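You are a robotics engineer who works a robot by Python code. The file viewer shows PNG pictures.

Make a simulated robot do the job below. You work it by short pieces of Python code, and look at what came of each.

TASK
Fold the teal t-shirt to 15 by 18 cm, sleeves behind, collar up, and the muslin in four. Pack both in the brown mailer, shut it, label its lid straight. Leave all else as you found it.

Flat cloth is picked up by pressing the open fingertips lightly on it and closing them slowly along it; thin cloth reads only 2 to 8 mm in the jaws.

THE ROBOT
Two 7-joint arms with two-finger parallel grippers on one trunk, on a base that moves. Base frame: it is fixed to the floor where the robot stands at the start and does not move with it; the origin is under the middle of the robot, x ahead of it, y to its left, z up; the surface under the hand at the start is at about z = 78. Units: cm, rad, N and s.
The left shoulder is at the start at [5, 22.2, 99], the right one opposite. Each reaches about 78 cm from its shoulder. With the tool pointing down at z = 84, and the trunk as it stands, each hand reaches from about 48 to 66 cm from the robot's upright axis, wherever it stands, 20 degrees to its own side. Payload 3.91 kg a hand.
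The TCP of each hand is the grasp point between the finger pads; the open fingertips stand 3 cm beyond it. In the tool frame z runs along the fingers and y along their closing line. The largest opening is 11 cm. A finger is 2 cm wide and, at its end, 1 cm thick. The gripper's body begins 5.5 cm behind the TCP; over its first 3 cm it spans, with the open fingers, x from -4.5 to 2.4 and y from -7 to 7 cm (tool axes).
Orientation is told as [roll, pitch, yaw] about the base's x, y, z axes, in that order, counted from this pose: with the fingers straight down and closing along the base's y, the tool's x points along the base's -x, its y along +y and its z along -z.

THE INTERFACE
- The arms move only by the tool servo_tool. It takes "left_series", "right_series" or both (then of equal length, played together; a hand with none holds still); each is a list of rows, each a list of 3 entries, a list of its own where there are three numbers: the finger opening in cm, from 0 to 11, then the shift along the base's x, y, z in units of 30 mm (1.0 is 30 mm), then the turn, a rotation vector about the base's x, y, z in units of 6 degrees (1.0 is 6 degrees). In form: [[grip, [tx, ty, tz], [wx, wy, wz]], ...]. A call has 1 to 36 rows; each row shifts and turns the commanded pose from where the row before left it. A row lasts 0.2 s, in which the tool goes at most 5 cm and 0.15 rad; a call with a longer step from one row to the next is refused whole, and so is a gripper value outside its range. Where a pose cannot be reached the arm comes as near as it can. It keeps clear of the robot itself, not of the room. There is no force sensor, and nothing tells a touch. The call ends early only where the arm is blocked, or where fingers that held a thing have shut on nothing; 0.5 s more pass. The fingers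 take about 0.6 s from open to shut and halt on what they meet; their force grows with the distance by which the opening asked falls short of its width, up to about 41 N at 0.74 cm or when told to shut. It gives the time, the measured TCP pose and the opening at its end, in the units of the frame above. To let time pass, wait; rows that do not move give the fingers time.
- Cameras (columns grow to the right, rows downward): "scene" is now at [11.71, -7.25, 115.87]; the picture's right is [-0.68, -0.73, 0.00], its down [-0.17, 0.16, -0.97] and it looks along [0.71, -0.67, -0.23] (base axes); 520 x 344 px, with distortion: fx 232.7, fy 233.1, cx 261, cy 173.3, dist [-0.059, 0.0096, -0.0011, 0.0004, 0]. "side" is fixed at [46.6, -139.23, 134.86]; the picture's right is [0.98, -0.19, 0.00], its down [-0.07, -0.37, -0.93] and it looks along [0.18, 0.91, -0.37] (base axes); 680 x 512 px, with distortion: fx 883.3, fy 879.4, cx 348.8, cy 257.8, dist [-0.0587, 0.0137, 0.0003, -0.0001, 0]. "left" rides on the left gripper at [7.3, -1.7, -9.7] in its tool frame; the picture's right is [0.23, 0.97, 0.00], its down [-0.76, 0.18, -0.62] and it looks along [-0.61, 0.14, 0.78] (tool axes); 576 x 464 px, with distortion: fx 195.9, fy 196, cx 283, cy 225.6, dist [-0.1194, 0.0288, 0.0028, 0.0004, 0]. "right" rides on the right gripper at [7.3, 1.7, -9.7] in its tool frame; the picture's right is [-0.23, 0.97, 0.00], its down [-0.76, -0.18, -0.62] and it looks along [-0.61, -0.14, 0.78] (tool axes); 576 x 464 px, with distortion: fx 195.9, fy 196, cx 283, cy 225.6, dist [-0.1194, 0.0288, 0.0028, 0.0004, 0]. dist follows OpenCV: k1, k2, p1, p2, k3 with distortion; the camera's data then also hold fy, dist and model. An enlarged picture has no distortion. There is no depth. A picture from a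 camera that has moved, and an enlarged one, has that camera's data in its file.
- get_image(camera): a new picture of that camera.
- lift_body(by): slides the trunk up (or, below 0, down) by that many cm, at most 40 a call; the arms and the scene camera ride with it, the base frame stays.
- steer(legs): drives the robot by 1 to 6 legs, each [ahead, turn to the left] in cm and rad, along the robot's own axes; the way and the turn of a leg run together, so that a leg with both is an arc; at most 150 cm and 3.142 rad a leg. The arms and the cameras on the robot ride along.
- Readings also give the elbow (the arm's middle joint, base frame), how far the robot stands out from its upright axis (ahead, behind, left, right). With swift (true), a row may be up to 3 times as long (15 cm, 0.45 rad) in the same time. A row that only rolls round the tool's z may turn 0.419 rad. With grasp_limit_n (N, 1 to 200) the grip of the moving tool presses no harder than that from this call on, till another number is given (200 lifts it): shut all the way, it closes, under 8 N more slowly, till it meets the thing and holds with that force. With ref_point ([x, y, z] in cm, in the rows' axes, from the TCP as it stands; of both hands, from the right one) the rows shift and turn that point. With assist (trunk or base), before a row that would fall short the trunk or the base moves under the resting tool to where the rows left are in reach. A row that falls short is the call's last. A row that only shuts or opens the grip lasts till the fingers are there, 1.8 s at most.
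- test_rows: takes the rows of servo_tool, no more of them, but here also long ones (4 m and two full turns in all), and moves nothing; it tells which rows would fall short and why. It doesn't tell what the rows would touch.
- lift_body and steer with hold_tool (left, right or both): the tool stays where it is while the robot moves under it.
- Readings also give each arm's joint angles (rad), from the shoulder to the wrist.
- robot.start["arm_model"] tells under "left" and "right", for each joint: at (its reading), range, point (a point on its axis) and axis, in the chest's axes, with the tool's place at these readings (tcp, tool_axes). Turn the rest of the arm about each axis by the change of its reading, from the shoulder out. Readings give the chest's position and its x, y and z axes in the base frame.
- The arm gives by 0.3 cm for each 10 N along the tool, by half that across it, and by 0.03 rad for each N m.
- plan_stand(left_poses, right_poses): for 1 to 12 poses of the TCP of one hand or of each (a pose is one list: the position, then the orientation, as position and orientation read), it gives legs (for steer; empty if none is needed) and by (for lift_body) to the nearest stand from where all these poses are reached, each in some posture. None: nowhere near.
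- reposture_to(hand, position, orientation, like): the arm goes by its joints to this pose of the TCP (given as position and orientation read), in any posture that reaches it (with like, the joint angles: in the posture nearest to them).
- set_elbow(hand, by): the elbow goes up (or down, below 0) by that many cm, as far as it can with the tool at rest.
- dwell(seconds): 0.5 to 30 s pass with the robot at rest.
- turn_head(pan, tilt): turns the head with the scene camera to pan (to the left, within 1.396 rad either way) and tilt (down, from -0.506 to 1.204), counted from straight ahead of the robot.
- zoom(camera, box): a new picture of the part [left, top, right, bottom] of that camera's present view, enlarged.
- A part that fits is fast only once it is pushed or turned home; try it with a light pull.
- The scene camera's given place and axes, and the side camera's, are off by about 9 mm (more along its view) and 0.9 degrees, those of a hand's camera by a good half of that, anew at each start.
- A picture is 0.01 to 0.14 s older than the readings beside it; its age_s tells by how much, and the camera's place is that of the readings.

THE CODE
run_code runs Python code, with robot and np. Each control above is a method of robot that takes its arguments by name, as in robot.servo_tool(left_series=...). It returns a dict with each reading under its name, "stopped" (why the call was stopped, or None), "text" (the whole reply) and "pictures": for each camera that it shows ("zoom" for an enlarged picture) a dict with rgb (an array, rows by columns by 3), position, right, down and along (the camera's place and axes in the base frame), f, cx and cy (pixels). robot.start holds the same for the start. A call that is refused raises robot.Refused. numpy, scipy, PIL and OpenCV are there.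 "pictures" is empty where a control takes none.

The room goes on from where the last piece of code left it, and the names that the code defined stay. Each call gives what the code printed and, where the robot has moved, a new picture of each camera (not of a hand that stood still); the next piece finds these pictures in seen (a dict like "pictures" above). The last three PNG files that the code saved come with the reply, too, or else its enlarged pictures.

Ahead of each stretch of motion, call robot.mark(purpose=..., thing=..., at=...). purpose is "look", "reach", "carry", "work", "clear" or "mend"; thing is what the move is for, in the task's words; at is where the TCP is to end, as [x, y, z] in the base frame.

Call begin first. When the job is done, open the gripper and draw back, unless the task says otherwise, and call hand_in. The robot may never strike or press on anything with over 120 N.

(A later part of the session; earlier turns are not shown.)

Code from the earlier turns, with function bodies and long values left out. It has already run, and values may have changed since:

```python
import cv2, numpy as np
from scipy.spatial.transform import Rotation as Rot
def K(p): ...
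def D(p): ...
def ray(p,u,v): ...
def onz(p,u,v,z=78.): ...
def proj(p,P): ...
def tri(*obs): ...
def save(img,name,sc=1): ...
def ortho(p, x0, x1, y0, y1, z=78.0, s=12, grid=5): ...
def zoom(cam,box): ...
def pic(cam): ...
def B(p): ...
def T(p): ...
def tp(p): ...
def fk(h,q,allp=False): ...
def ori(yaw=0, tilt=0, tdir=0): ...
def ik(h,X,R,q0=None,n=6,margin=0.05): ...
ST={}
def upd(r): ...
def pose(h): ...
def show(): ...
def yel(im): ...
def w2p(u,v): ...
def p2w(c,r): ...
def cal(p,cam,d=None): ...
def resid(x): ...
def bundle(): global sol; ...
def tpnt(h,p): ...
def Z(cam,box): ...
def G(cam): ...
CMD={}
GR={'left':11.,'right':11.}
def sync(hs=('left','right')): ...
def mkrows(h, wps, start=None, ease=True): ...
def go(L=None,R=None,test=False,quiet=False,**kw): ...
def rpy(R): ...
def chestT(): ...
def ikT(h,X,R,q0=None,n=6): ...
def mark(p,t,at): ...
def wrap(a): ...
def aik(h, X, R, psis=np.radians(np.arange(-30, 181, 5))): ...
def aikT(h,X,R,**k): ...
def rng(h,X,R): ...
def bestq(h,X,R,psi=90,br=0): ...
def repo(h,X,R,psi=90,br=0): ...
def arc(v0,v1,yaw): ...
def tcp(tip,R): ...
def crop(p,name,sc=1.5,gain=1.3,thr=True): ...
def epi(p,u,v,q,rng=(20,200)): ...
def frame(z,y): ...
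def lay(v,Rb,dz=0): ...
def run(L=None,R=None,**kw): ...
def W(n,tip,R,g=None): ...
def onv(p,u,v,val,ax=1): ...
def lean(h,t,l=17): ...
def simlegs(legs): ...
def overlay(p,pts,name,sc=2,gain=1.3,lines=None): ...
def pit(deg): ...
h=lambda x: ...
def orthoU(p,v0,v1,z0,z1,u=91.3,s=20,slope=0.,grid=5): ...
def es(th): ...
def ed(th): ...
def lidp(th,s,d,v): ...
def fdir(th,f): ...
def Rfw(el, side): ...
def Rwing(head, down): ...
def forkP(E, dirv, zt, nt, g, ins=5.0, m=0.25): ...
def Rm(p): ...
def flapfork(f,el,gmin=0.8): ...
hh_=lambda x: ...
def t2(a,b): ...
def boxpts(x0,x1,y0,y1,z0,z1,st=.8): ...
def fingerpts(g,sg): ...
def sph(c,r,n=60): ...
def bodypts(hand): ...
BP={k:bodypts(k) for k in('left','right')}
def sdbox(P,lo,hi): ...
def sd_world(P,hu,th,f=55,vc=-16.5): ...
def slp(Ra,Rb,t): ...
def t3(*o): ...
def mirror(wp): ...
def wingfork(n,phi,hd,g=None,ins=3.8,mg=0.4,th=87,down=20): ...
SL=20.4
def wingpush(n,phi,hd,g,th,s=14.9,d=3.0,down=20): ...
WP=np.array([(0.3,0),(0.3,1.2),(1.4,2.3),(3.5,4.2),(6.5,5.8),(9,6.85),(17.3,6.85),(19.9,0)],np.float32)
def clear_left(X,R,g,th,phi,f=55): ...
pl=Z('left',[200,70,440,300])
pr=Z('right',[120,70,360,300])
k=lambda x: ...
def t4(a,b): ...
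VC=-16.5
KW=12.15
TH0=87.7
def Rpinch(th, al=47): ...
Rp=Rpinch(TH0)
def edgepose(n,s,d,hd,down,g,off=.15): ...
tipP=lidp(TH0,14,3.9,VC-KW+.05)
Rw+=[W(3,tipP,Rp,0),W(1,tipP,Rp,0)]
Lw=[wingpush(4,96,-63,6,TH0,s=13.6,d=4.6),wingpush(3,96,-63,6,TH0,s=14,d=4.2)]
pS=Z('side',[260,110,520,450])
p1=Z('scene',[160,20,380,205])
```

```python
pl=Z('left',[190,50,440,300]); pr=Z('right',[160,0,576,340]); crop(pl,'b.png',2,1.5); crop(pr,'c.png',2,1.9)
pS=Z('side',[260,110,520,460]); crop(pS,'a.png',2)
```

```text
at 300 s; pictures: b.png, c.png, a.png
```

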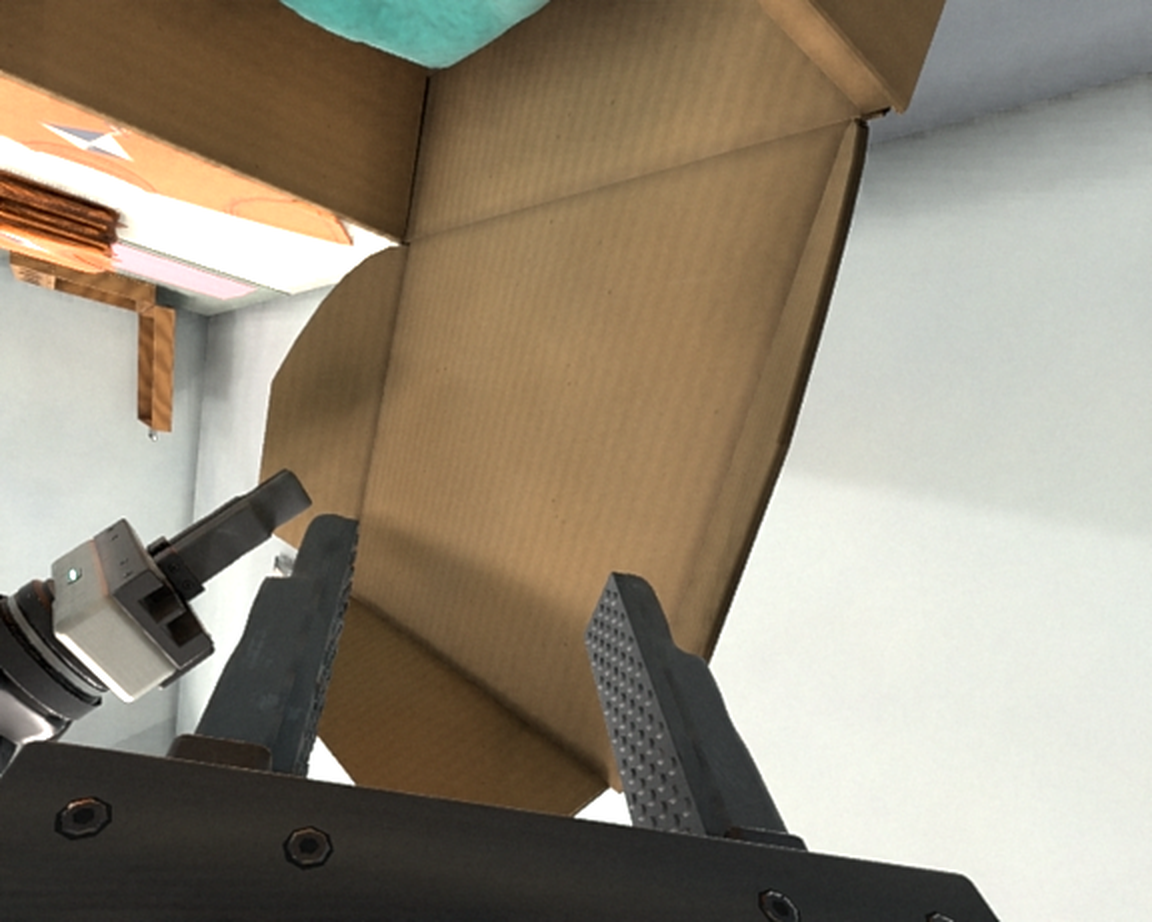

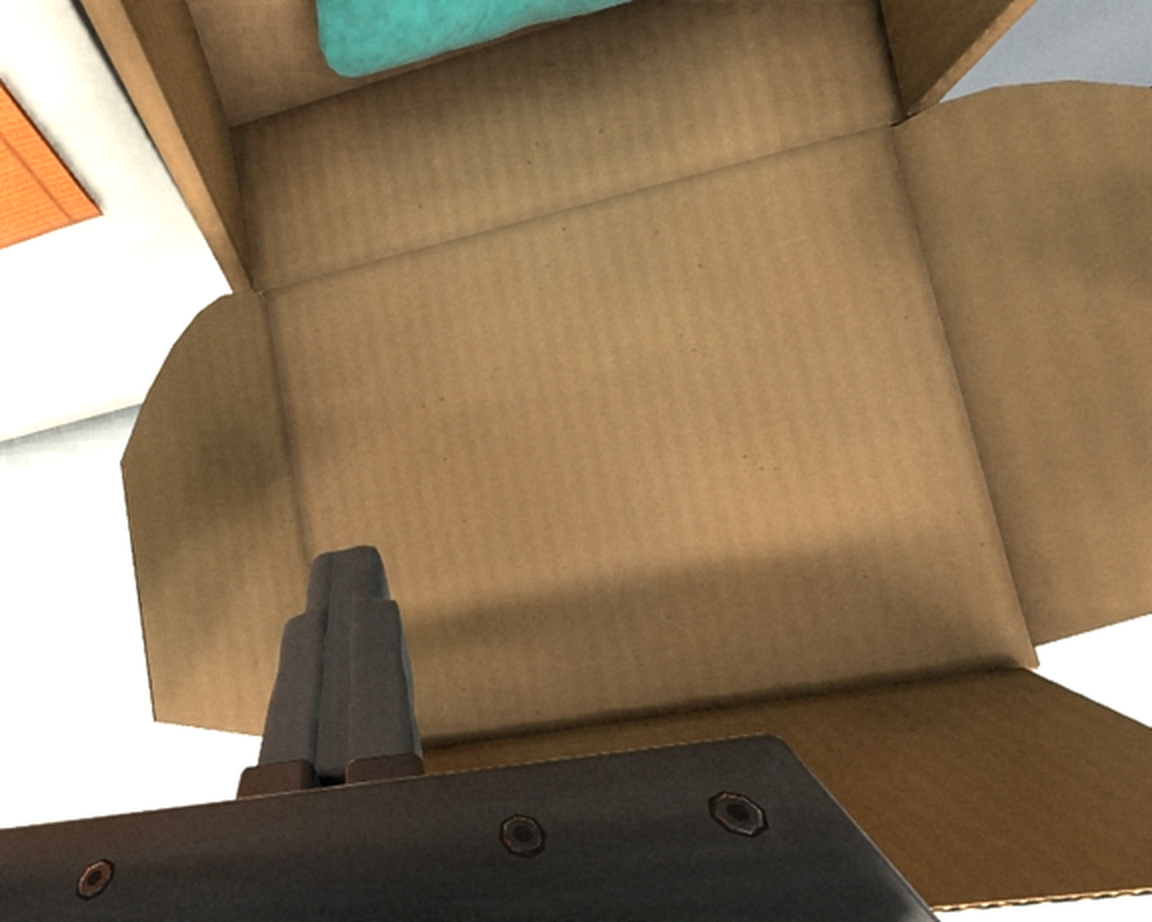

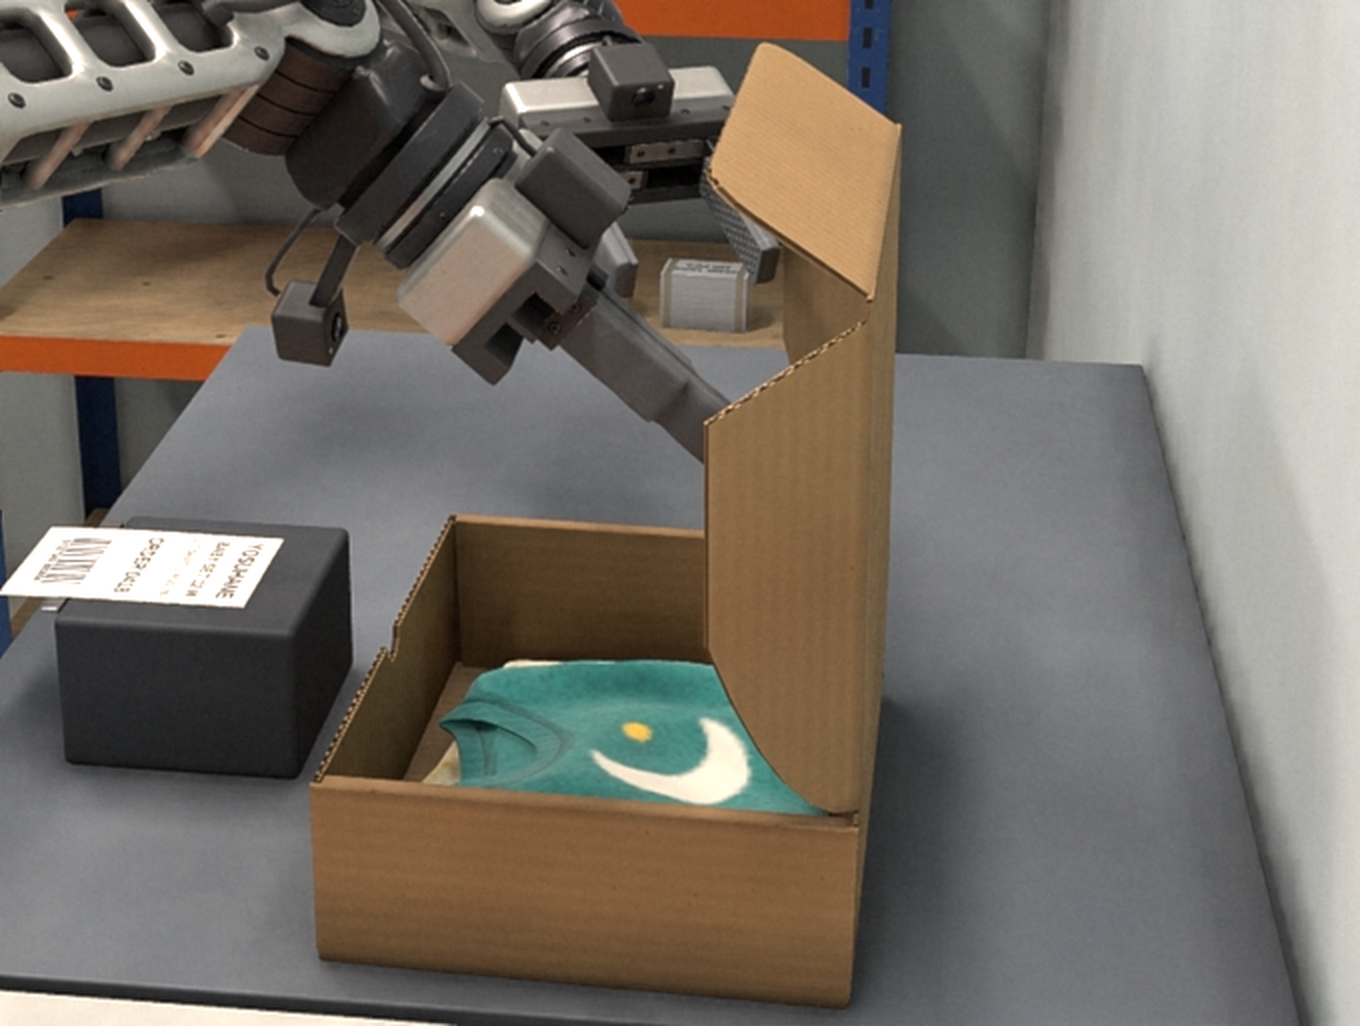

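```python
M_={}
M_['hL']=t3((pl,848,122),(pr,893,126)); M_['hR']=t3((pl,406,246),(pr,262,293))
M_['cL']=t3((pl,614,790),(pr,1036,665),(pS,900,124)); M_['cR']=t3((pS,871,298),(p1,773,138))
M_['Rtop']=t3((pr,155,720),(pS,705,423)); M_['Rlow']=t3((pr,121,461),(pS,706,647),(pl,272,384))
M_['Ltop']=(onz(p1,hh_(284),hh_(231),103.0),0); M_['Llow']=t3((pl,787,445),(p1,312,340))
for k_,v_ in M_.items(): print(k_,v_)
print([onz(p1,hh_(x),hh_(y),85.9).round(2) for x,y in[(769,605),(357,607)]], t3((p1,769,605),(pS,312,783)), t3((p1,357,607),(pS,450,516)), t3((pl,903,110),(p1,378,393)))
print('dispenser',t3((p1,560,675),(pS,293,632)),onz(p1,hh_(368),hh_(682),85.3).round(1),onz(p1,hh_(560),hh_(675),85.3).round(1))
```

```text
hL (array([89.01, -6.68, 86.14]), [0.06, 0.06])
hR (array([ 88.22, -30.97,  86.32]), [0.01, 0.01])
cL (array([ 88.68,  -6.78, 106.31]), [0.04, 0.07, 0.06])
cR (array([ 87.75, -31.02, 106.03]), [0.38, 0.38])
Rtop (array([ 82.51, -35.  , 103.  ]), [0.05, 0.05])
Rlow (array([ 82.91, -35.26,  94.75]), [0.11, 0.29, 0.19])
Ltop (array([ 83.51947976,  -1.93283718, 103.        ]), 0)
Llow (array([84.06, -2.03, 94.66]), [0.07, 0.07])
[array([ 67.29, -31.61,  85.9 ]), array([68.08, -4.88, 85.9 ])] (array([ 67.26, -31.6 ,  85.92]), [0.02, 0.02]) (array([68.06, -4.9 , 85.83]), [0.06, 0.06]) (array([88.57, -5.25, 86.05]), [0.33, 0.33])
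dispenser (array([ 63.08, -17.66,  85.35]), [0.14, 0.14]) [62.9 -5.8 85.3] [ 63.  -17.7  85.3]
at 300 s; pictures: none, as the robot has not moved
```

```python
def Rz(d): return Rot.from_euler('z',d,degrees=True).as_matrix()
EY=np.array([0,1.,0])
def pinch(bx,sg,th,phi,back=0,s=14,d=3.9,al=47):
    Hc,psi=np.array(bx[:3],float),bx[3]; f=np.radians(phi); a=np.radians(al)
    w=np.sin(f)*ed(th)+sg*np.cos(f)*EY; z=-(np.cos(a)*es(th)+np.sin(a)*w)
    y=np.cross(es(th),w); y*=np.sign(y[1]) if abs(y[1])>1e-6 else 1
    R=Rz(psi)@frame(z,y); tip=Hc+Rz(psi)@(s*es(th)+sg*KW*EY+d*w-back*z)
    return tcp(tip,R),R
def clear_box(hand,X,R,g,bx,th,phi,f=55):
    Hc,psi=np.array(bx[:3],float),bx[3]; sg=1 if hand=='left' else -1; out=[]
    for P in(np.vstack([fingerpts(g,-1),fingerpts(g,1)]),BP[hand]):
        Pw=X+P@R.T; P=(Pw-Hc)@Rz(psi); s_=P@es(th); d_=P@ed(th); v_=sg*P[:,1]-KW; ph=np.radians(phi)
        a_=d_*np.sin(ph)+v_*np.cos(ph); b_=d_*np.cos(ph)-v_*np.sin(ph)
        ip=np.array([max(0,-cv2.pointPolygonTest(WP,(float(x),float(y)),True)) for x,y in zip(s_,a_)])
        dw=np.hypot(ip,b_).min()-.15
        Q2=P-SL*es(th); d3=sdbox(np.c_[Q2@fdir(th,f),Q2[:,1],Q2@fdir(th,f+90)],[0,-11.8,-.15],[7.2,11.8,.15]).min()
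        d2=sdbox(np.c_[s_,P[:,1],d_],[0,-12.3,-.15],[20.5,12.3,.15]).min()
        d1=sdbox(P,[-20.9,-13.5,-9],[.2,13.5,-.1]).min(); d4=sdbox(Pw,[48.8,-17.8,70],[63.1,-5.8,85.7]).min()
        out.append(np.round([dw,d2,d3,d1,d4,Pw[:,2].min()-78],1))
    return out
def trace(hand,wp):
    rows,_,_=mkrows(hand,wp); X,R=CMD[hand]; o=[]
    for g,t,w in rows:
        X=X+T(np.array(t)*3); R=Rot.from_rotvec(T(np.array(w)*np.radians(6))).as_matrix()@R; o.append((X,R,g))
    return o
bx0=(88.75,-18.85,86.0,-1.8); TH0=88.9
XL,RL=pinch(bx0,1,TH0,49); XR,RR=pinch(bx0,-1,TH0,50.5); print(XL,RL[:,0],XR,RR[:,0])
XLp,_=pinch(bx0,1,TH0,49,6.5); XRp,_=pinch(bx0,-1,TH0,50.5,6.5)
GR['right']=0
Lw=[(3,[77.3,-0.3,102.8],slp(CMD['left'][1],RL,.4),4.2),(4,XLp,RL,3.2),(5,XL,RL,2.6)]
Rw=[(3,[77.3,-31,104.8],slp(CMD['right'][1],RR,.4),1.5),(4,XRp,RR,3.2),(5,XR,RR,2.6)]
for hnd,wp,ph in(('left',Lw,49),('right',Rw,50.5)):
    for X,R,g in trace(hnd,wp): print(hnd,X.round(1),round(g,1),*clear_box(hnd,X,R,g,bx0,TH0,ph))
go(Lw,Rw,test=True)
```

```text
[ 84.3532032   -2.55578925 101.95474423] [-0.48627456  0.46293386 -0.74110005] [ 83.23957081 -34.71103924 101.95276534] [-0.52548303 -0.4175045  -0.74132151]
left [ 77.9  -2.  101. ] 5.4 [ 1.3  7.   8.9 13.  18.2 20.9] [ 7.2 13.3 11.  14.9 17.  16.9]
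left [ 77.4  -1.  101.9] 4.8 [ 1.7  8.2  9.3 13.8 18.9 21.7] [ 8.7 14.5 11.7 16.5 18.3 18.5]
left [ 77.3  -0.3 102.8] 4.2 [ 2.2  8.9  9.4 14.7 19.7 22.4] [ 9.7 15.2 11.9 17.9 19.4 20.1]
left [7.770e+01 1.000e-01 1.039e+02] 4.0 [ 2.3  9.   9.  15.6 20.9 23.4] [10.3 15.4 11.6 19.2 20.6 21.9]
left [ 78.6   0.4 105. ] 3.7 [ 2.2  8.8  8.  16.7 22.4 24.4] [10.6 15.3 10.9 20.6 22.  23.8]
left [ 79.8   0.6 105.9] 3.5 [ 2.3  8.3  7.  17.5 23.9 25.3] [10.7 14.8 10.1 21.8 23.3 25.5]
left [ 80.8   0.7 106.3] 3.2 [ 2.5  7.9  6.4 17.9 24.9 25.5] [10.4 14.1  9.  22.5 24.  26.6]
left [ 81.6   0.5 106.2] 3.1 [ 1.7  7.2  6.1 17.7 25.4 25.4] [ 9.9 13.4  8.3 22.3 24.  26.5]
left [8.230e+01 1.000e-01 1.057e+02] 3.0 [ 0.9  6.3  5.9 17.1 25.6 24.9] [ 8.9 12.5  7.4 21.6 23.6 26. ]
left [ 83.   -0.6 104.8] 2.8 [ 0.7  5.3  5.8 16.2 25.5 24. ] [ 7.6 11.2  6.4 20.6 22.8 25.1]
left [ 83.7  -1.5 103.6] 2.7 [ 0.8  4.3  5.9 14.9 25.1 22.8] [ 6.   9.8  5.  19.1 21.6 23.9]
left [ 84.4  -2.6 102. ] 2.6 [ 1.1  3.3  6.3 13.3 24.4 21.2] [ 3.9  8.2  3.7 17.1 20.1 22.3]
right [ 79.1 -29.2 103. ] 0.5 [ 4.1  5.8  6.2 14.4 24.4 22.3] [ 7.5 11.2  4.7 15.3 18.4 23. ]
right [ 77.8 -30.  104.1] 1.0 [ 4.2  7.   6.2 15.4 24.5 23.3] [ 8.8 12.6  6.1 16.5 20.3 24.1]
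right [ 77.3 -31.  104.8] 1.5 [ 3.7  7.3  6.1 16.2 25.  24.1] [ 9.5 13.2  6.9 17.4 22.2 24.9]
right [ 77.5 -32.6 105.4] 1.9 [ 2.4  7.3  5.9 16.7 25.9 24.6] [ 9.7 13.4  7.3 18.3 24.5 25.5]
right [ 78.  -34.8 105.8] 2.4 [ 1.6  7.5  6.  17.2 27.3 25.1] [10.1 13.8  8.  19.6 26.4 26. ]
right [ 78.7 -36.8 106.2] 2.8 [ 2.1  8.   6.2 17.6 28.7 25.4] [10.5 14.1  8.6 21.1 28.3 26.4]
right [ 79.4 -37.6 106.3] 3.2 [ 2.5  7.9  6.3 17.8 29.3 25.5] [10.4 14.1  8.9 22.2 29.5 26.6]
right [ 80.  -37.6 106.1] 3.1 [ 1.8  7.3  6.2 17.6 29.5 25.3] [ 9.9 13.5  8.4 22.  29.5 26.4]
right [ 80.8 -37.4 105.5] 3.0 [ 0.9  6.6  6.1 17.  29.6 24.7] [ 9.  12.7  7.6 21.4 29.2 25.8]
right [ 81.5 -37.  104.6] 2.8 [ 0.5  5.7  6.2 16.1 29.3 23.8] [ 7.8 11.6  6.7 20.4 28.5 24.9]
right [ 82.4 -36.1 103.4] 2.7 [ 0.6  4.6  6.2 14.8 28.8 22.6] [ 6.1 10.1  5.2 18.9 27.4 23.7]
right [ 83.2 -34.7 102. ] 2.6 [ 1.1  3.3  6.2 13.3 28.  21.2] [ 3.9  8.2  3.5 16.9 25.9 22.3]
rows 12 max step 2.32 0.099
every row is in reach
at 300 s; pictures: scene, side
```

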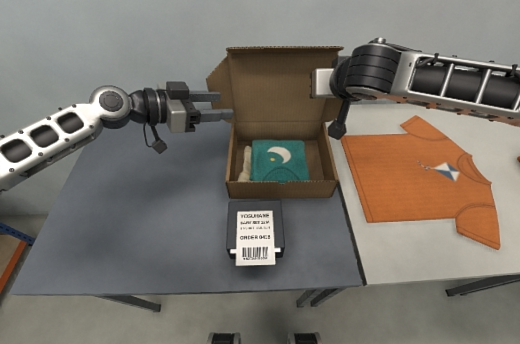

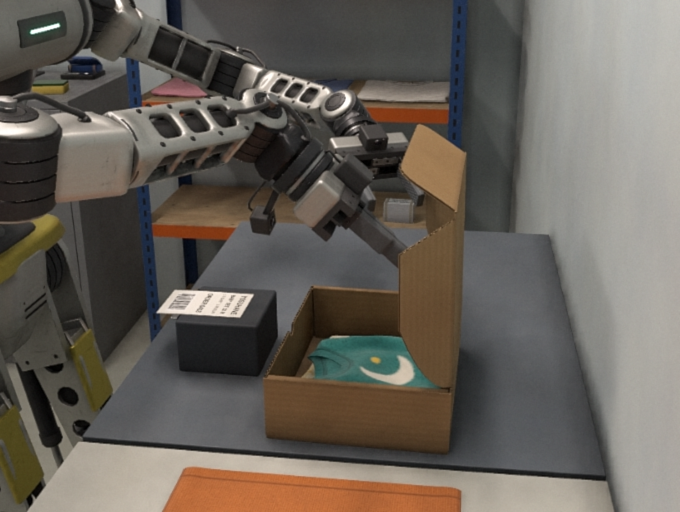

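```python
Lw=[(3,[77.8,-0.3,102.8],slp(CMD['left'][1],RL,.4),4.4),(4,pinch(bx0,1,TH0,49,6)[0],RL,3.8),(2,pinch(bx0,1,TH0,49,3.2)[0],RL,3.6),(3,XL,RL,3.0)]
Rw=[(3,[77.5,-31.3,104.6],slp(CMD['right'][1],RR,.4),2),(4,pinch(bx0,-1,TH0,50.5,6)[0],RR,3.8),(2,pinch(bx0,-1,TH0,50.5,3.2)[0],RR,3.6),(3,XR,RR,3.0)]
for hnd,wp,ph in(('left',Lw,49),('right',Rw,50.5)):
    print([clear_box(hnd,X,R,g,bx0,TH0,ph)[0][0] for X,R,g in trace(hnd,wp)])
mark('mend','brown mailer',XR)
run(Lw,Rw)
p1=Z('scene',[160,20,380,205]); crop(p1,'a.png',2)
```

```text
[np.float64(1.0), np.float64(1.2), np.float64(1.7), np.float64(1.8), np.float64(1.8), np.float64(2.0), np.float64(2.3), np.float64(1.6), np.float64(1.6), np.float64(1.5), np.float64(1.4), np.float64(1.3)]
[np.float64(3.9), np.float64(3.8), np.float64(3.1), np.float64(1.8), np.float64(1.3), np.float64(1.8), np.float64(2.3), np.float64(1.7), np.float64(1.6), np.float64(1.5), np.float64(1.4), np.float64(1.3)]
rows 12 max step 2.17 0.099
every row is in reach
left err [-0.03 -0.07 -0.02] ang 0.006
right err [-0.03  0.17 -0.01] ang 0.003
left [ 84.32  -2.63 101.93] z [ 0.545 -0.499 -0.674] y [0.681 0.732 0.008] open 2.89 q [ 1.24  0.74 -1.34  1.61  1.18 -0.76  0.18] elb [ 54.  28. 115.]
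right [ 83.21 -34.54 101.94] z [ 0.592  0.444 -0.673] y [-0.61   0.792 -0.014] open 3.0 q [ 1.43  0.95 -1.62  1.61  1.49 -0.58 -0.03] elb [ 48. -58. 119.]
base [ 25.7 -12.4] -1.9 chest [ 25.6 -12.3 122.1] t 303.1 stopped None
at 303 s; pictures: scene, right, left, side, a.png
```

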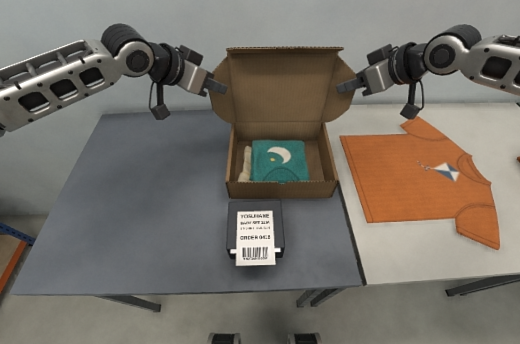

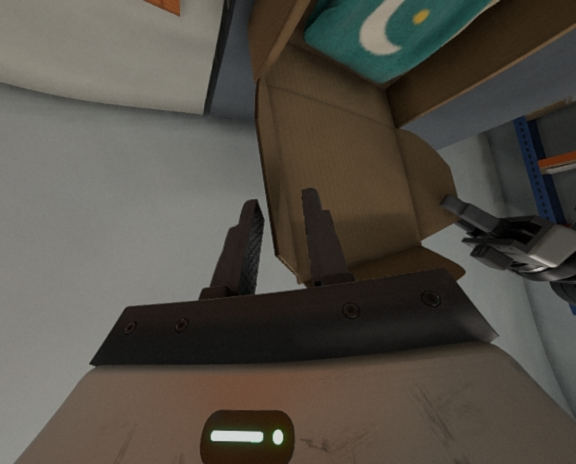

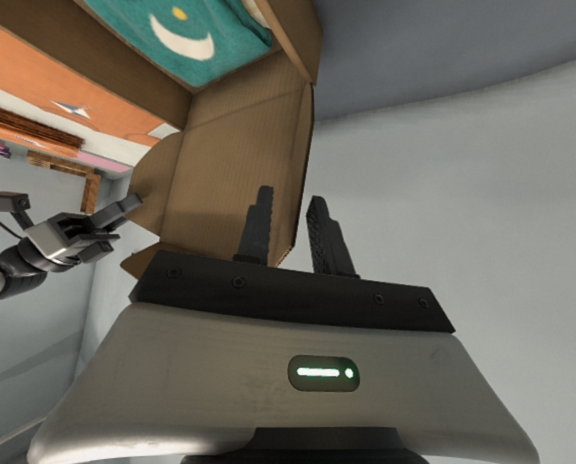

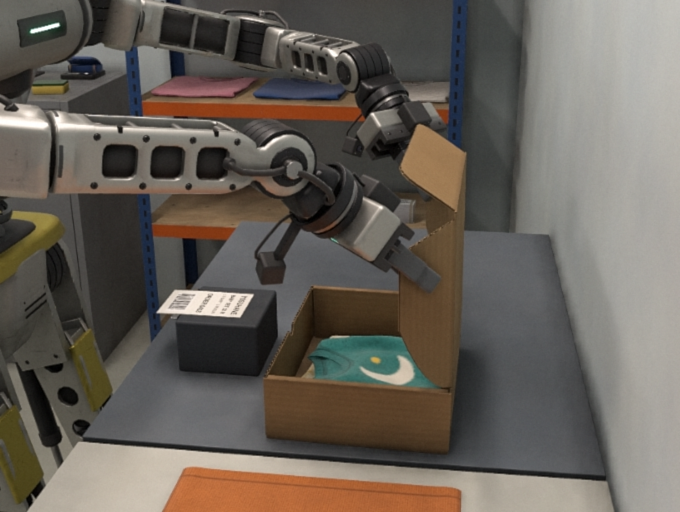

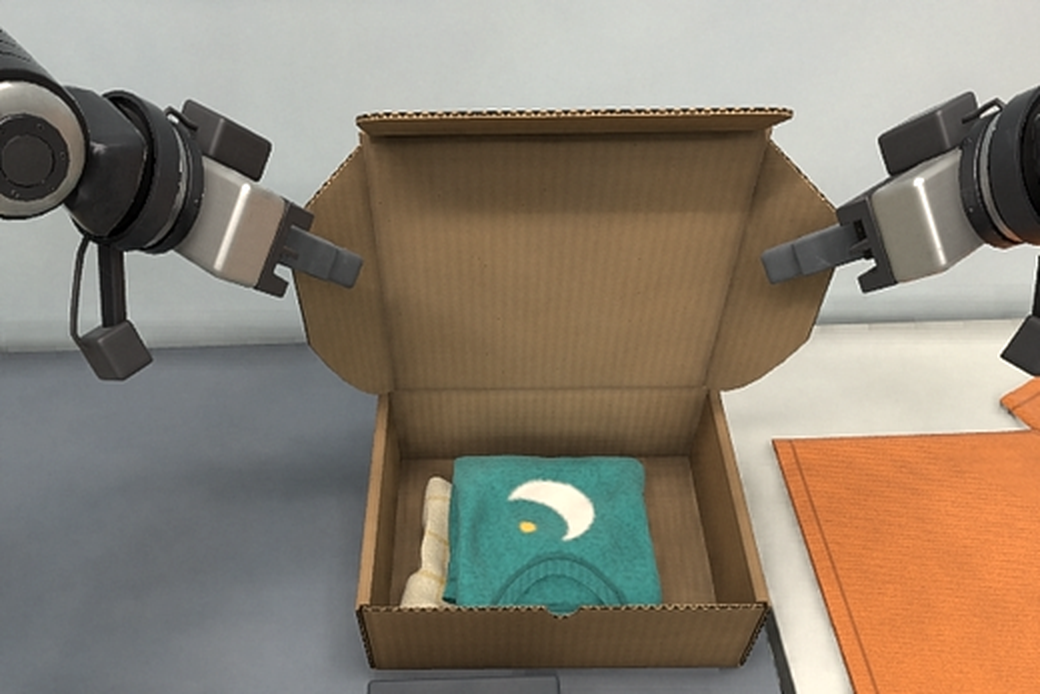

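```python
bx1=(89.3,-13.3,85.9,0.)
for th in(60,50,42,38,35):
    for hnd,sg in(('left',1),('right',-1)):
        X,R=pinch(bx1,sg,th,94); print(th,hnd,X.round(1),clear_box(hnd,X,R,.3,bx1,th,94)[1],rng(hnd,X,R))
def bxi(t): return tuple((1-t)*np.array(bx0)+t*np.array(bx1))
mark('work','brown mailer',pinch(bx1,-1,64,94)[0])
go([(3,XL+[0,0,-.05],RL,0),(1,XL,RL,0)],[(3,XR+[0,0,-.05],RR,0),(1,XR,RR,0)],quiet=True)
print(ST['left_opening'],ST['right_opening'],ST['stopped'])
if min(ST['left_opening'],ST['right_opening'])>.15:
    seq=[(3,.15,88,62),(3,.45,86,78),(3,.8,82,92),(3,1,74,94),(2,1,64,94)]
    Lw=[(n,*pinch(bxi(t),1,th,ph),0) for n,t,th,ph in seq]; Rw=[(n,*pinch(bxi(t),-1,th,ph),0) for n,t,th,ph in seq]
    run(Lw,Rw)
pS=Z('side',[260,110,520,460]); crop(pS,'c.png',1.5)
p1=Z('scene',[140,20,360,205]); crop(p1,'a.png',2)
```

```text
60 left [76.  -1.6 96.8] [ 3.9  7.8  1.6  4.4  3.  10.5] [(-10, 145, 32), (-10, 105, 24)]
60 right [ 76.  -25.   96.8] [ 3.9  7.8  1.6  4.4  4.4 10.5] [(-10, 145, 32), (-5, 105, 23)]
50 left [74.3 -1.6 94.3] [ 3.9  7.8  1.6  2.5 -0.2  6. ] [(-10, 145, 32), (-10, 130, 29)]
50 right [ 74.3 -25.   94.3] [3.9 7.8 1.6 2.5 1.8 6. ] [(-10, 145, 32), (-10, 135, 30)]
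42 left [73.3 -1.6 92.1] [ 3.9  7.8  1.6  2.2 -0.6  2.4] [(-10, 145, 32), (-10, 145, 32)]
42 right [ 73.3 -25.   92.1] [3.9 7.8 1.6 2.3 1.8 2.4] [(-5, 145, 31), (-10, 145, 32)]
38 left [72.9 -1.6 91. ] [ 3.9  7.8  1.6  1.9 -0.6  0.6] [(-5, 145, 31), (-10, 145, 32)]
38 right [ 72.9 -25.   91. ] [3.9 7.8 1.6 1.9 1.6 0.6] [(0, 145, 30), (-10, 145, 32)]
35 left [72.7 -1.6 90.1] [ 3.9  7.8  1.6  0.9 -1.5 -0.7] [(0, 140, 29), (-10, 140, 31)]
35 right [ 72.7 -25.   90.1] [ 3.9  7.8  1.6  0.9  0.4 -0.7] [(5, 145, 29), (-10, 145, 32)]
0.22 0.22 None
rows 14 max step 1.69 0.097
every row is in reach
left err [-0.02 -0.01  0.03] ang 0.007
right err [0.01 0.07 0.05] ang 0.008
left [76.79 -1.58 97.69] z [ 0.956  0.051 -0.29 ] y [-0.064  0.997 -0.036] open 0.22 q [ 0.87  0.64 -1.45  1.98 -0.34 -1.41  1.62] elb [ 51.  25. 106.]
right [ 76.82 -24.96  97.71] z [ 0.955 -0.056 -0.29 ] y [0.069 0.997 0.035] open 0.22 q [ 1.07  0.62 -1.67  1.96 -0.27 -1.39  1.75] elb [ 52. -51. 110.]
base [ 25.7 -12.4] -1.9 chest [ 25.6 -12.3 122. ] t 308.0 stopped None
at 308 s; pictures: scene, right, left, side, c.png, a.png
```

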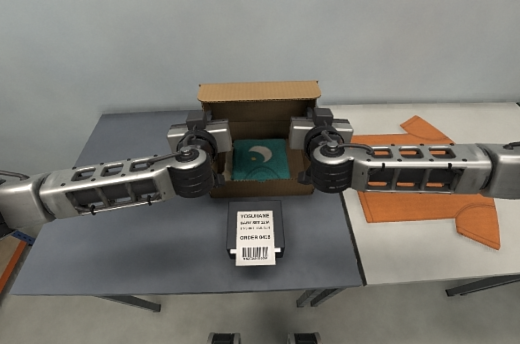

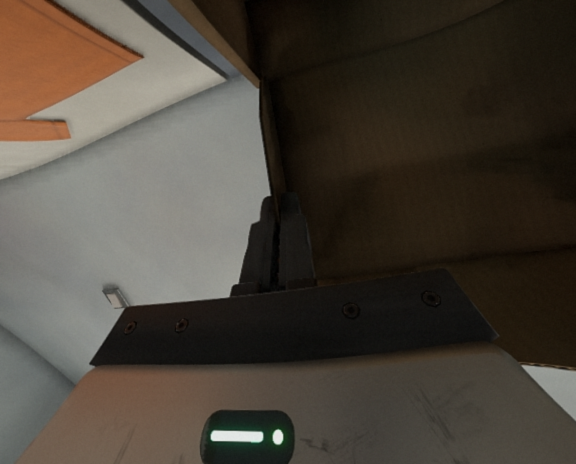

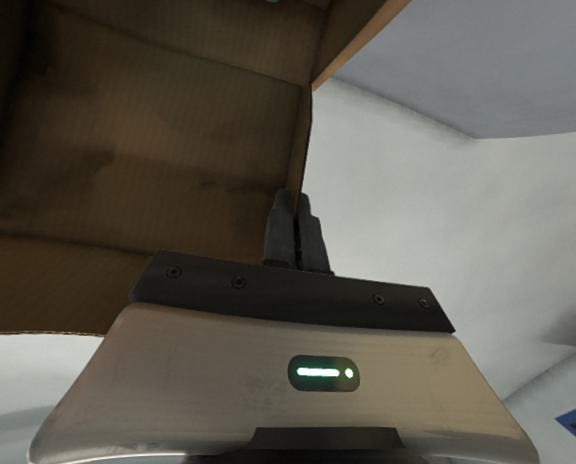

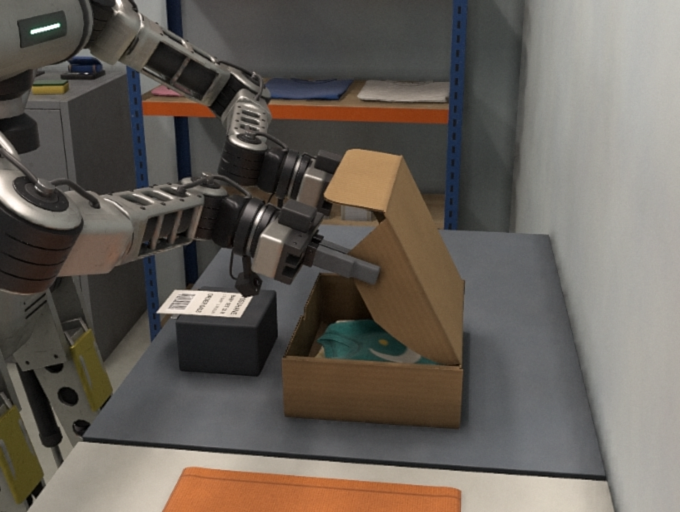

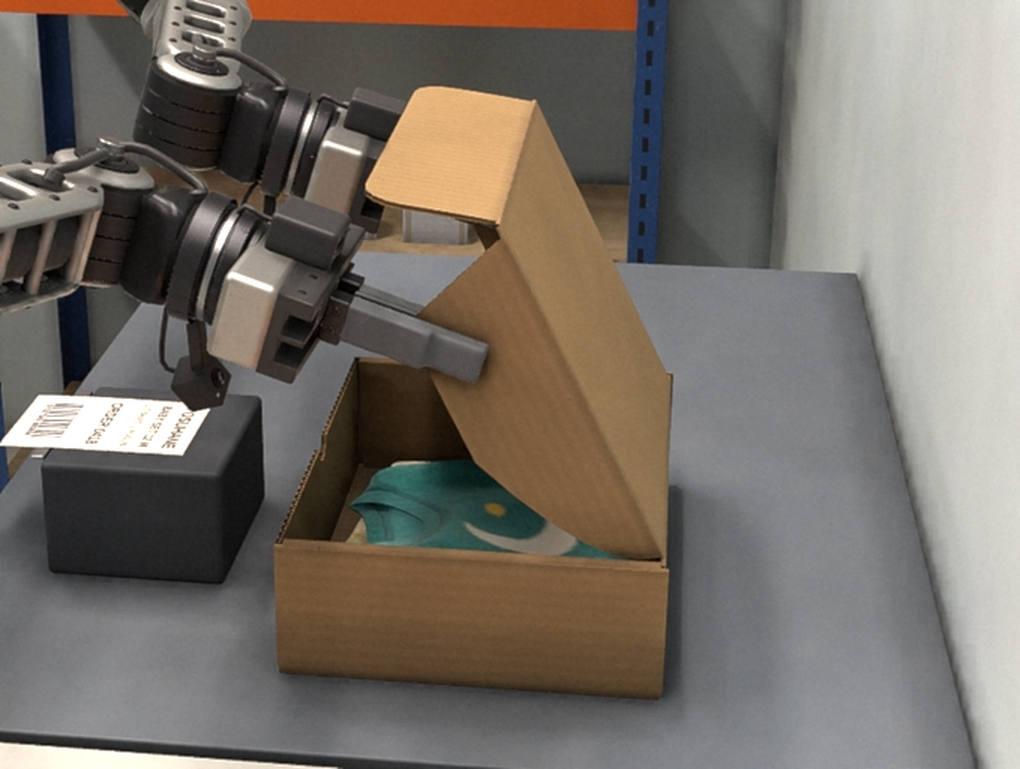

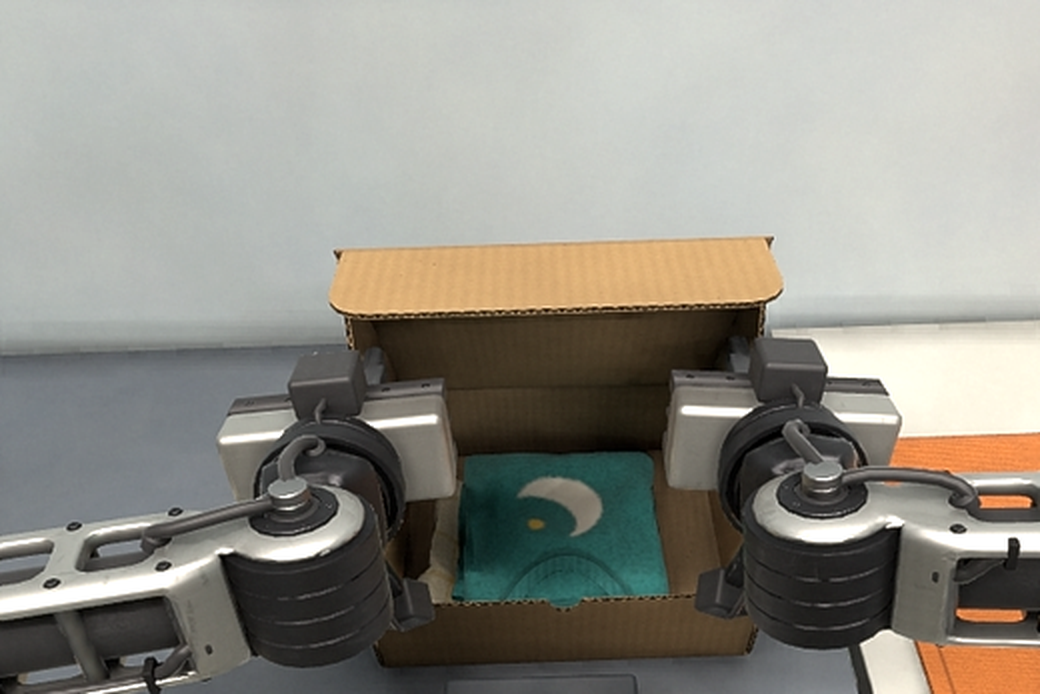

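```python
print('FR',onv(pS,276/1.5,543/1.5,-26.8).round(2),'BR',onv(pS,669/1.5,568/1.5,-26.8).round(2),'FL',onv(pS,356/1.5,358/1.5,0.2).round(2),'crease',onv(pS,499/1.5,224/1.5,-25.4).round(2))
bx2=(89.6,-12.1,85.9,0.)
for th,ph in((55,93),(48,92),(41,91.5)):
    for hnd,sg in(('left',1),('right',-1)):
        X,R=pinch(bx2,sg,th,ph); print(th,hnd,X.round(1),clear_box(hnd,X,R,.3,bx2,th,ph)[1])
seq=[(3,55,93.5),(2,48,92.5),(3,41,91.5)]
Lw=[(n,*pinch(bx2,1,th,ph),0) for n,th,ph in seq]; Rw=[(n,*pinch(bx2,-1,th,ph),0) for n,th,ph in seq]
mark('work','brown mailer',Rw[-1][1])
run(Lw,Rw)
pS=Z('side',[200,170,520,460]); crop(pS,'c.png',1.8)
p1=Z('scene',[170,70,350,215]); crop(p1,'a.png',2)
```

```text
FR [ 68.49 -26.8   86.02] BR [ 89.53 -26.8   85.95] FL [68.4   0.2  85.71] crease [ 80.22 -25.4  104.14]
55 left [75.4 -0.3 95.6] [3.9 8.  1.7 3.2 1.8 8.2]
55 right [ 75.4 -23.9  95.6] [3.9 8.  1.7 3.1 2.2 8.2]
48 left [74.3 -0.2 93.7] [3.9 8.1 1.7 2.5 0.8 5.1]
48 right [ 74.3 -24.   93.7] [3.9 8.1 1.7 2.5 1.3 5. ]
41 left [73.5 -0.1 91.8] [3.9 8.2 1.7 2.3 1.  1.9]
41 right [ 73.5 -24.1  91.8] [3.9 8.2 1.7 2.3 1.5 1.8]
rows 8 max step 1.08 0.062
every row is in reach
left err [-0.07 -0.    0.05] ang 0.006
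right err [-0.05  0.05  0.06] ang 0.005
left [73.42 -0.11 91.88] z [0.994 0.02  0.104] y [-0.018  1.    -0.025] open 0.22 q [ 0.69  0.61 -1.64  1.74 -1.03 -1.44  2.  ] elb [ 48.  25. 102.]
right [ 73.44 -24.04  91.89] z [ 0.994 -0.022  0.105] y [0.02  1.    0.023] open 0.22 q [ 0.87  0.51 -1.86  1.69 -0.92 -1.51  2.07] elb [ 50. -48. 104.]
base [ 25.7 -12.4] -1.9 chest [ 25.6 -12.3 122. ] t 310.3 stopped None
at 310 s; pictures: scene, right, left, side, c.png, a.png
```

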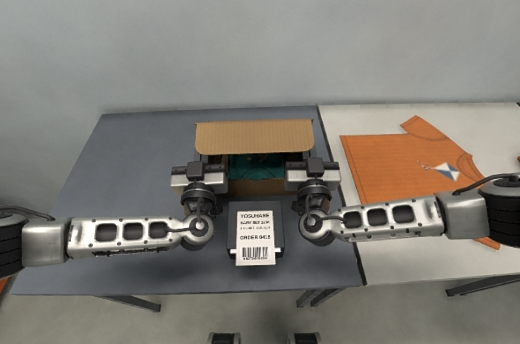

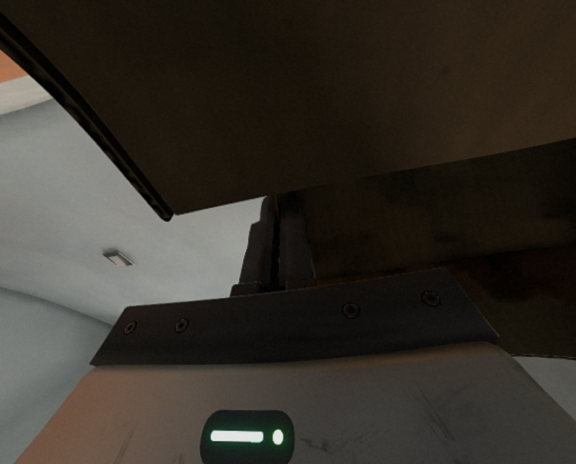

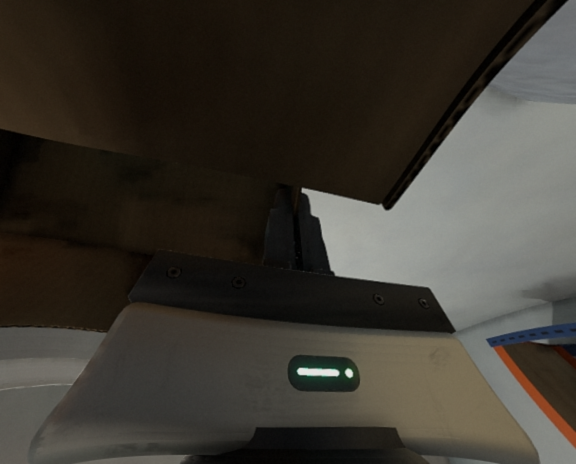

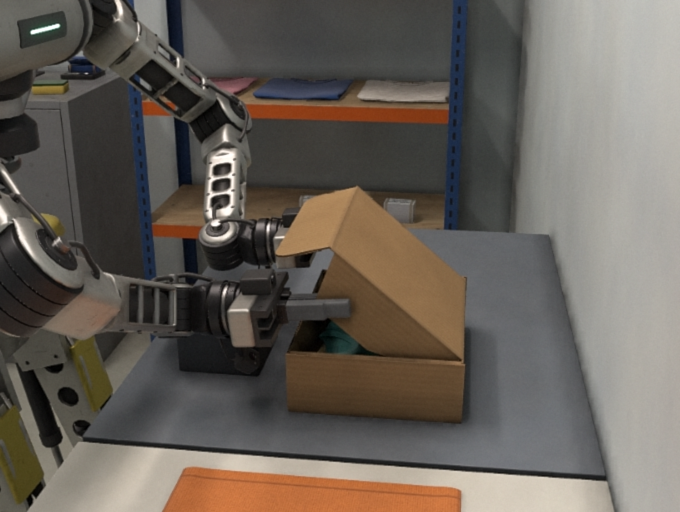

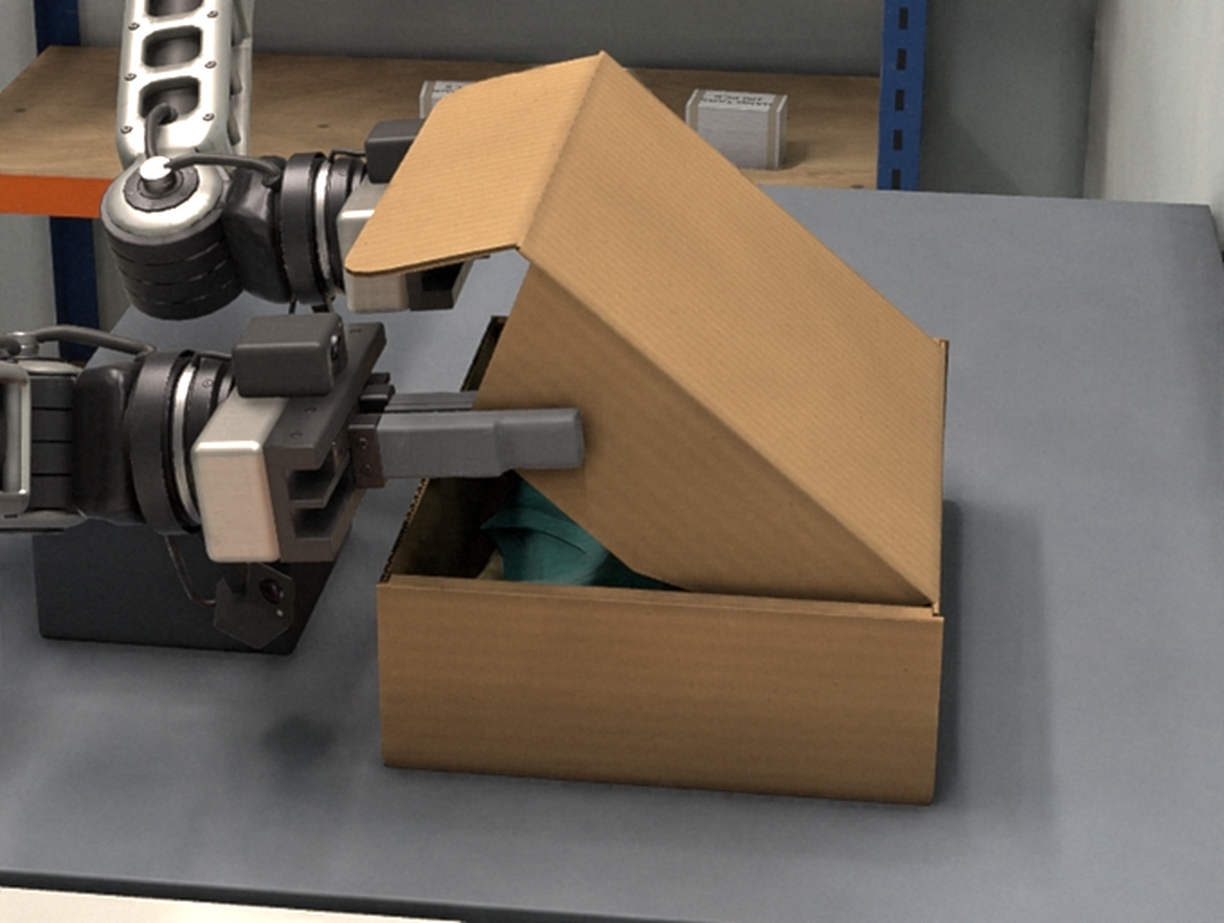

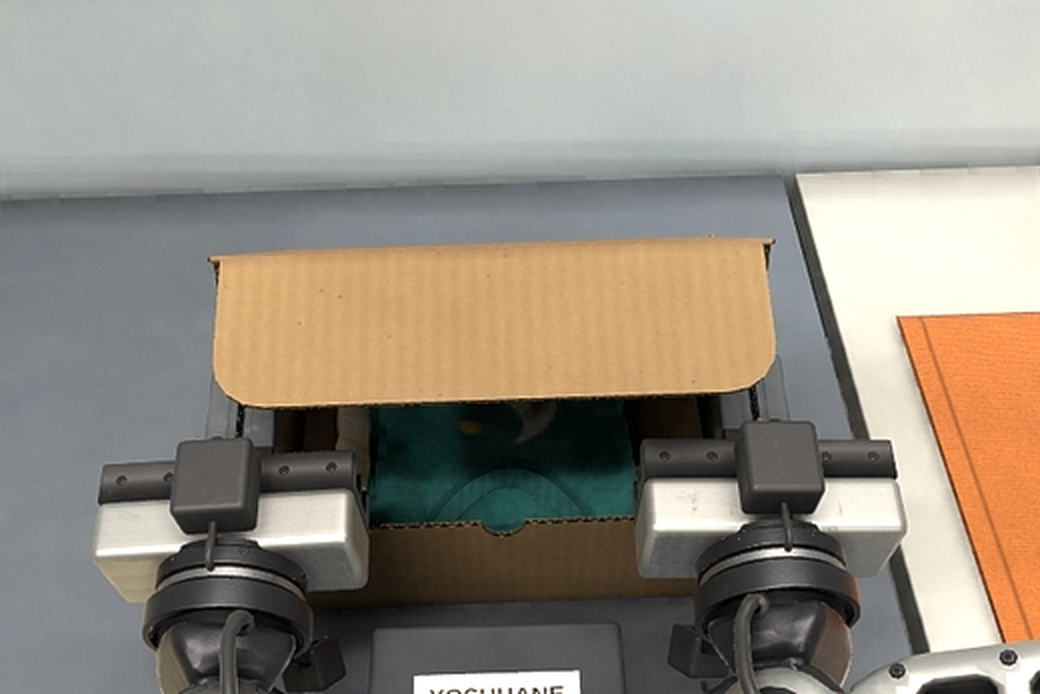

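```python
k=lambda x:(x+.5)/1.8-.5
print('FR',onv(pS,k(377),k(584),-25.6).round(2),'BR',onv(pS,k(942),k(617),-25.6).round(2),'FL',onv(pS,k(492),k(317),1.4).round(2),'BL',onv(pS,k(948),k(341),1.4).round(2))
print('crease R',tri((pS,k(520),k(248)),(p1,hh_(775),hh_(241))),'crease L',tri((pS,k(603),k(52)),(p1,hh_(208),hh_(258))),'flap tip',onv(pS,k(346),k(265),-22).round(2))
HU,HZ=89.7,85.95; VC=-12.1; VT=-11.0
def vgrip(n,th,f,sA=18.4,dB=4.3,up=0,dg=0):
    C=lidp(th,SL,0,VT); A_=lidp(th,sA,-.15,VT); B_=C+dB*fdir(th,f)-.15*fdir(th,f+90)
    y=A_-B_; g=np.linalg.norm(y); y/=g; el=np.degrees(np.arctan2(-y[0],y[2]))
    R=Rfw(el,-1); return W(n,(A_+B_)/2-up*R[:,2],R,g+dg)
w0=vgrip(4,41,55); print(w0[1],w0[2][:,2],w0[3])
X0_,R0_=CMD['right']; z0=R0_[:,2]
Rv=w0[2]
Rw=[(2,X0_-.2*z0,R0_,2.2),(3,X0_-5.5*z0+[0,-.3,.8],R0_,2.4),(4,[66,-31,96.5],slp(R0_,Rv,.2),3.5),(6,[67,-27,106],slp(R0_,Rv,.62),5),(6,w0[1]+[0,-1,4],Rv,w0[3]),(4,w0[1],Rv,w0[3])]
for X,R,g in trace('right',Rw): print(X.round(1),round(g,1),*clear_box('right',X,R,g,bx2,41,90))
go(R=Rw,test=True)
```

```text
FR [ 68.56 -25.6   85.88] BR [ 89.66 -25.6   85.92] FL [68.55  1.4  85.76] BL [89.63  1.4  85.65]
crease R (array([ 73.96, -24.41,  99.19]), [0.02, 0.02]) crease L (array([73.89,  0.24, 99.14]), [0.02, 0.02]) flap tip [ 67.   -22.    97.29]
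[ 73.16024177 -11.         101.28269409] [-0.05222772  0.         -0.9986352 ] 5.824336969072819
[ 73.4 -24.1  91.8] 1.1 [ 0.2  3.1  5.1  4.4  7.9 12.1] [4.  8.2 1.8 2.3 1.5 1.8]
[ 73.3 -24.1  91.8] 2.2 [ 0.8  3.2  5.   4.4  7.6 12.1] [4.1 8.3 1.8 2.5 1.5 1.8]
[ 72.  -24.1  91.8] 2.3 [ 0.9  4.   4.9  4.5  6.8 12.1] [5.4 9.3 2.7 3.5 1.4 1.9]
[ 69.7 -24.2  91.9] 2.3 [ 1.   5.4  4.6  4.9  6.  12.2] [ 7.7 11.2  4.7  5.2  1.5  1.9]
[ 68.  -24.3  92.1] 2.4 [ 1.3  6.4  4.3  5.2  6.1 12.3] [ 9.4 12.7  5.9  6.7  1.6  2.1]
[ 67.3 -25.4  92.6] 2.7 [ 1.7  6.8  3.8  5.7  7.5 13.2] [10.2 13.2  6.2  8.   3.9  3.2]
[ 66.6 -27.7  93.7] 3.0 [ 2.7  6.8  3.2  6.6 10.  14.3] [11.2 13.5  6.6  9.6  6.3  5. ]
[ 66.2 -30.   95.1] 3.2 [ 4.6  7.   3.6  7.8 12.5 15.4] [12.4 14.   7.3 11.3  9.3  7.1]
[ 66.  -31.   96.5] 3.5 [ 5.7  7.1  3.8  9.  14.  16.4] [13.4 14.4  8.  12.8 11.6  9.4]
[ 66.  -30.8  98.1] 3.8 [ 6.2  6.9  3.2 10.1 14.7 17.6] [14.4 14.4  8.6 14.5 13.5 12.4]
[ 66.1 -30.4 100.1] 4.0 [ 6.8  6.7  2.8 11.6 15.5 19.2] [15.1 14.6  9.5 16.6 15.7 16. ]
[ 66.3 -29.8 102.2] 4.2 [ 7.3  6.8  3.2 13.3 16.4 20.9] [15.5 15.  10.6 18.9 18.  19.7]
[ 66.5 -29.  104.1] 4.5 [ 7.7  7.3  3.8 14.9 17.3 22.5] [15.9 15.4 11.8 21.  20.2 23.4]
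[ 66.7 -28.  105.5] 4.8 [ 7.7  7.2  4.5 16.1 18.  23.6] [16.1 15.6 12.8 22.8 22.1 26.5]
[ 67. -27. 106.] 5.0 [ 7.2  6.7  4.8 16.6 18.  24. ] [15.7 15.2 13.2 23.7 23.2 28.8]
[ 67.7 -25.2 106. ] 5.1 [ 6.   5.6  4.6 16.5 17.5 24. ] [14.5 14.1 12.8 23.9 23.5 29.7]
[ 68.9 -22.4 105.9] 5.3 [ 4.9  4.4  4.4 16.4 17.  24. ] [13.  12.5 12.2 24.1 23.5 30.5]
[ 70.3 -19.  105.8] 5.4 [ 5.8  3.8  3.8 16.3 16.9 24.1] [12.2 11.7 11.8 24.2 23.7 31.2]
[ 71.7 -15.8 105.7] 5.5 [ 8.3  3.4  3.4 16.4 17.2 24.2] [12.7 11.5 11.5 24.5 24.2 31.9]
[ 72.7 -13.3 105.5] 5.7 [10.5  3.3  3.4 16.5 17.6 24.3] [14.1 11.4 11.4 24.8 25.  32.6]
[ 73.2 -12.  105.3] 5.8 [11.6  3.2  3.2 16.3 17.8 24.1] [15.  11.3 11.3 24.6 25.7 32.4]
[ 73.2 -11.6 104.8] 5.8 [11.9  2.8  2.8 15.8 17.4 23.6] [14.6 10.8 10.8 24.1 25.2 31.9]
[ 73.2 -11.3 103.8] 5.8 [12.   2.   2.2 14.8 16.5 22.6] [13.8  9.8  9.9 23.2 24.2 31. ]
[ 73.2 -11.1 102.6] 5.8 [12.1  1.1  1.3 13.6 15.4 21.4] [12.7  8.6  8.6 22.  23.  29.8]
[ 73.2 -11.  101.3] 5.8 [12.1  0.1  0.  12.3 14.1 20.1] [11.5  7.3  7.3 20.6 21.7 28.4]
rows 25 max step 3.63 0.155
every row is in reach
at 310 s; pictures: scene, side
```

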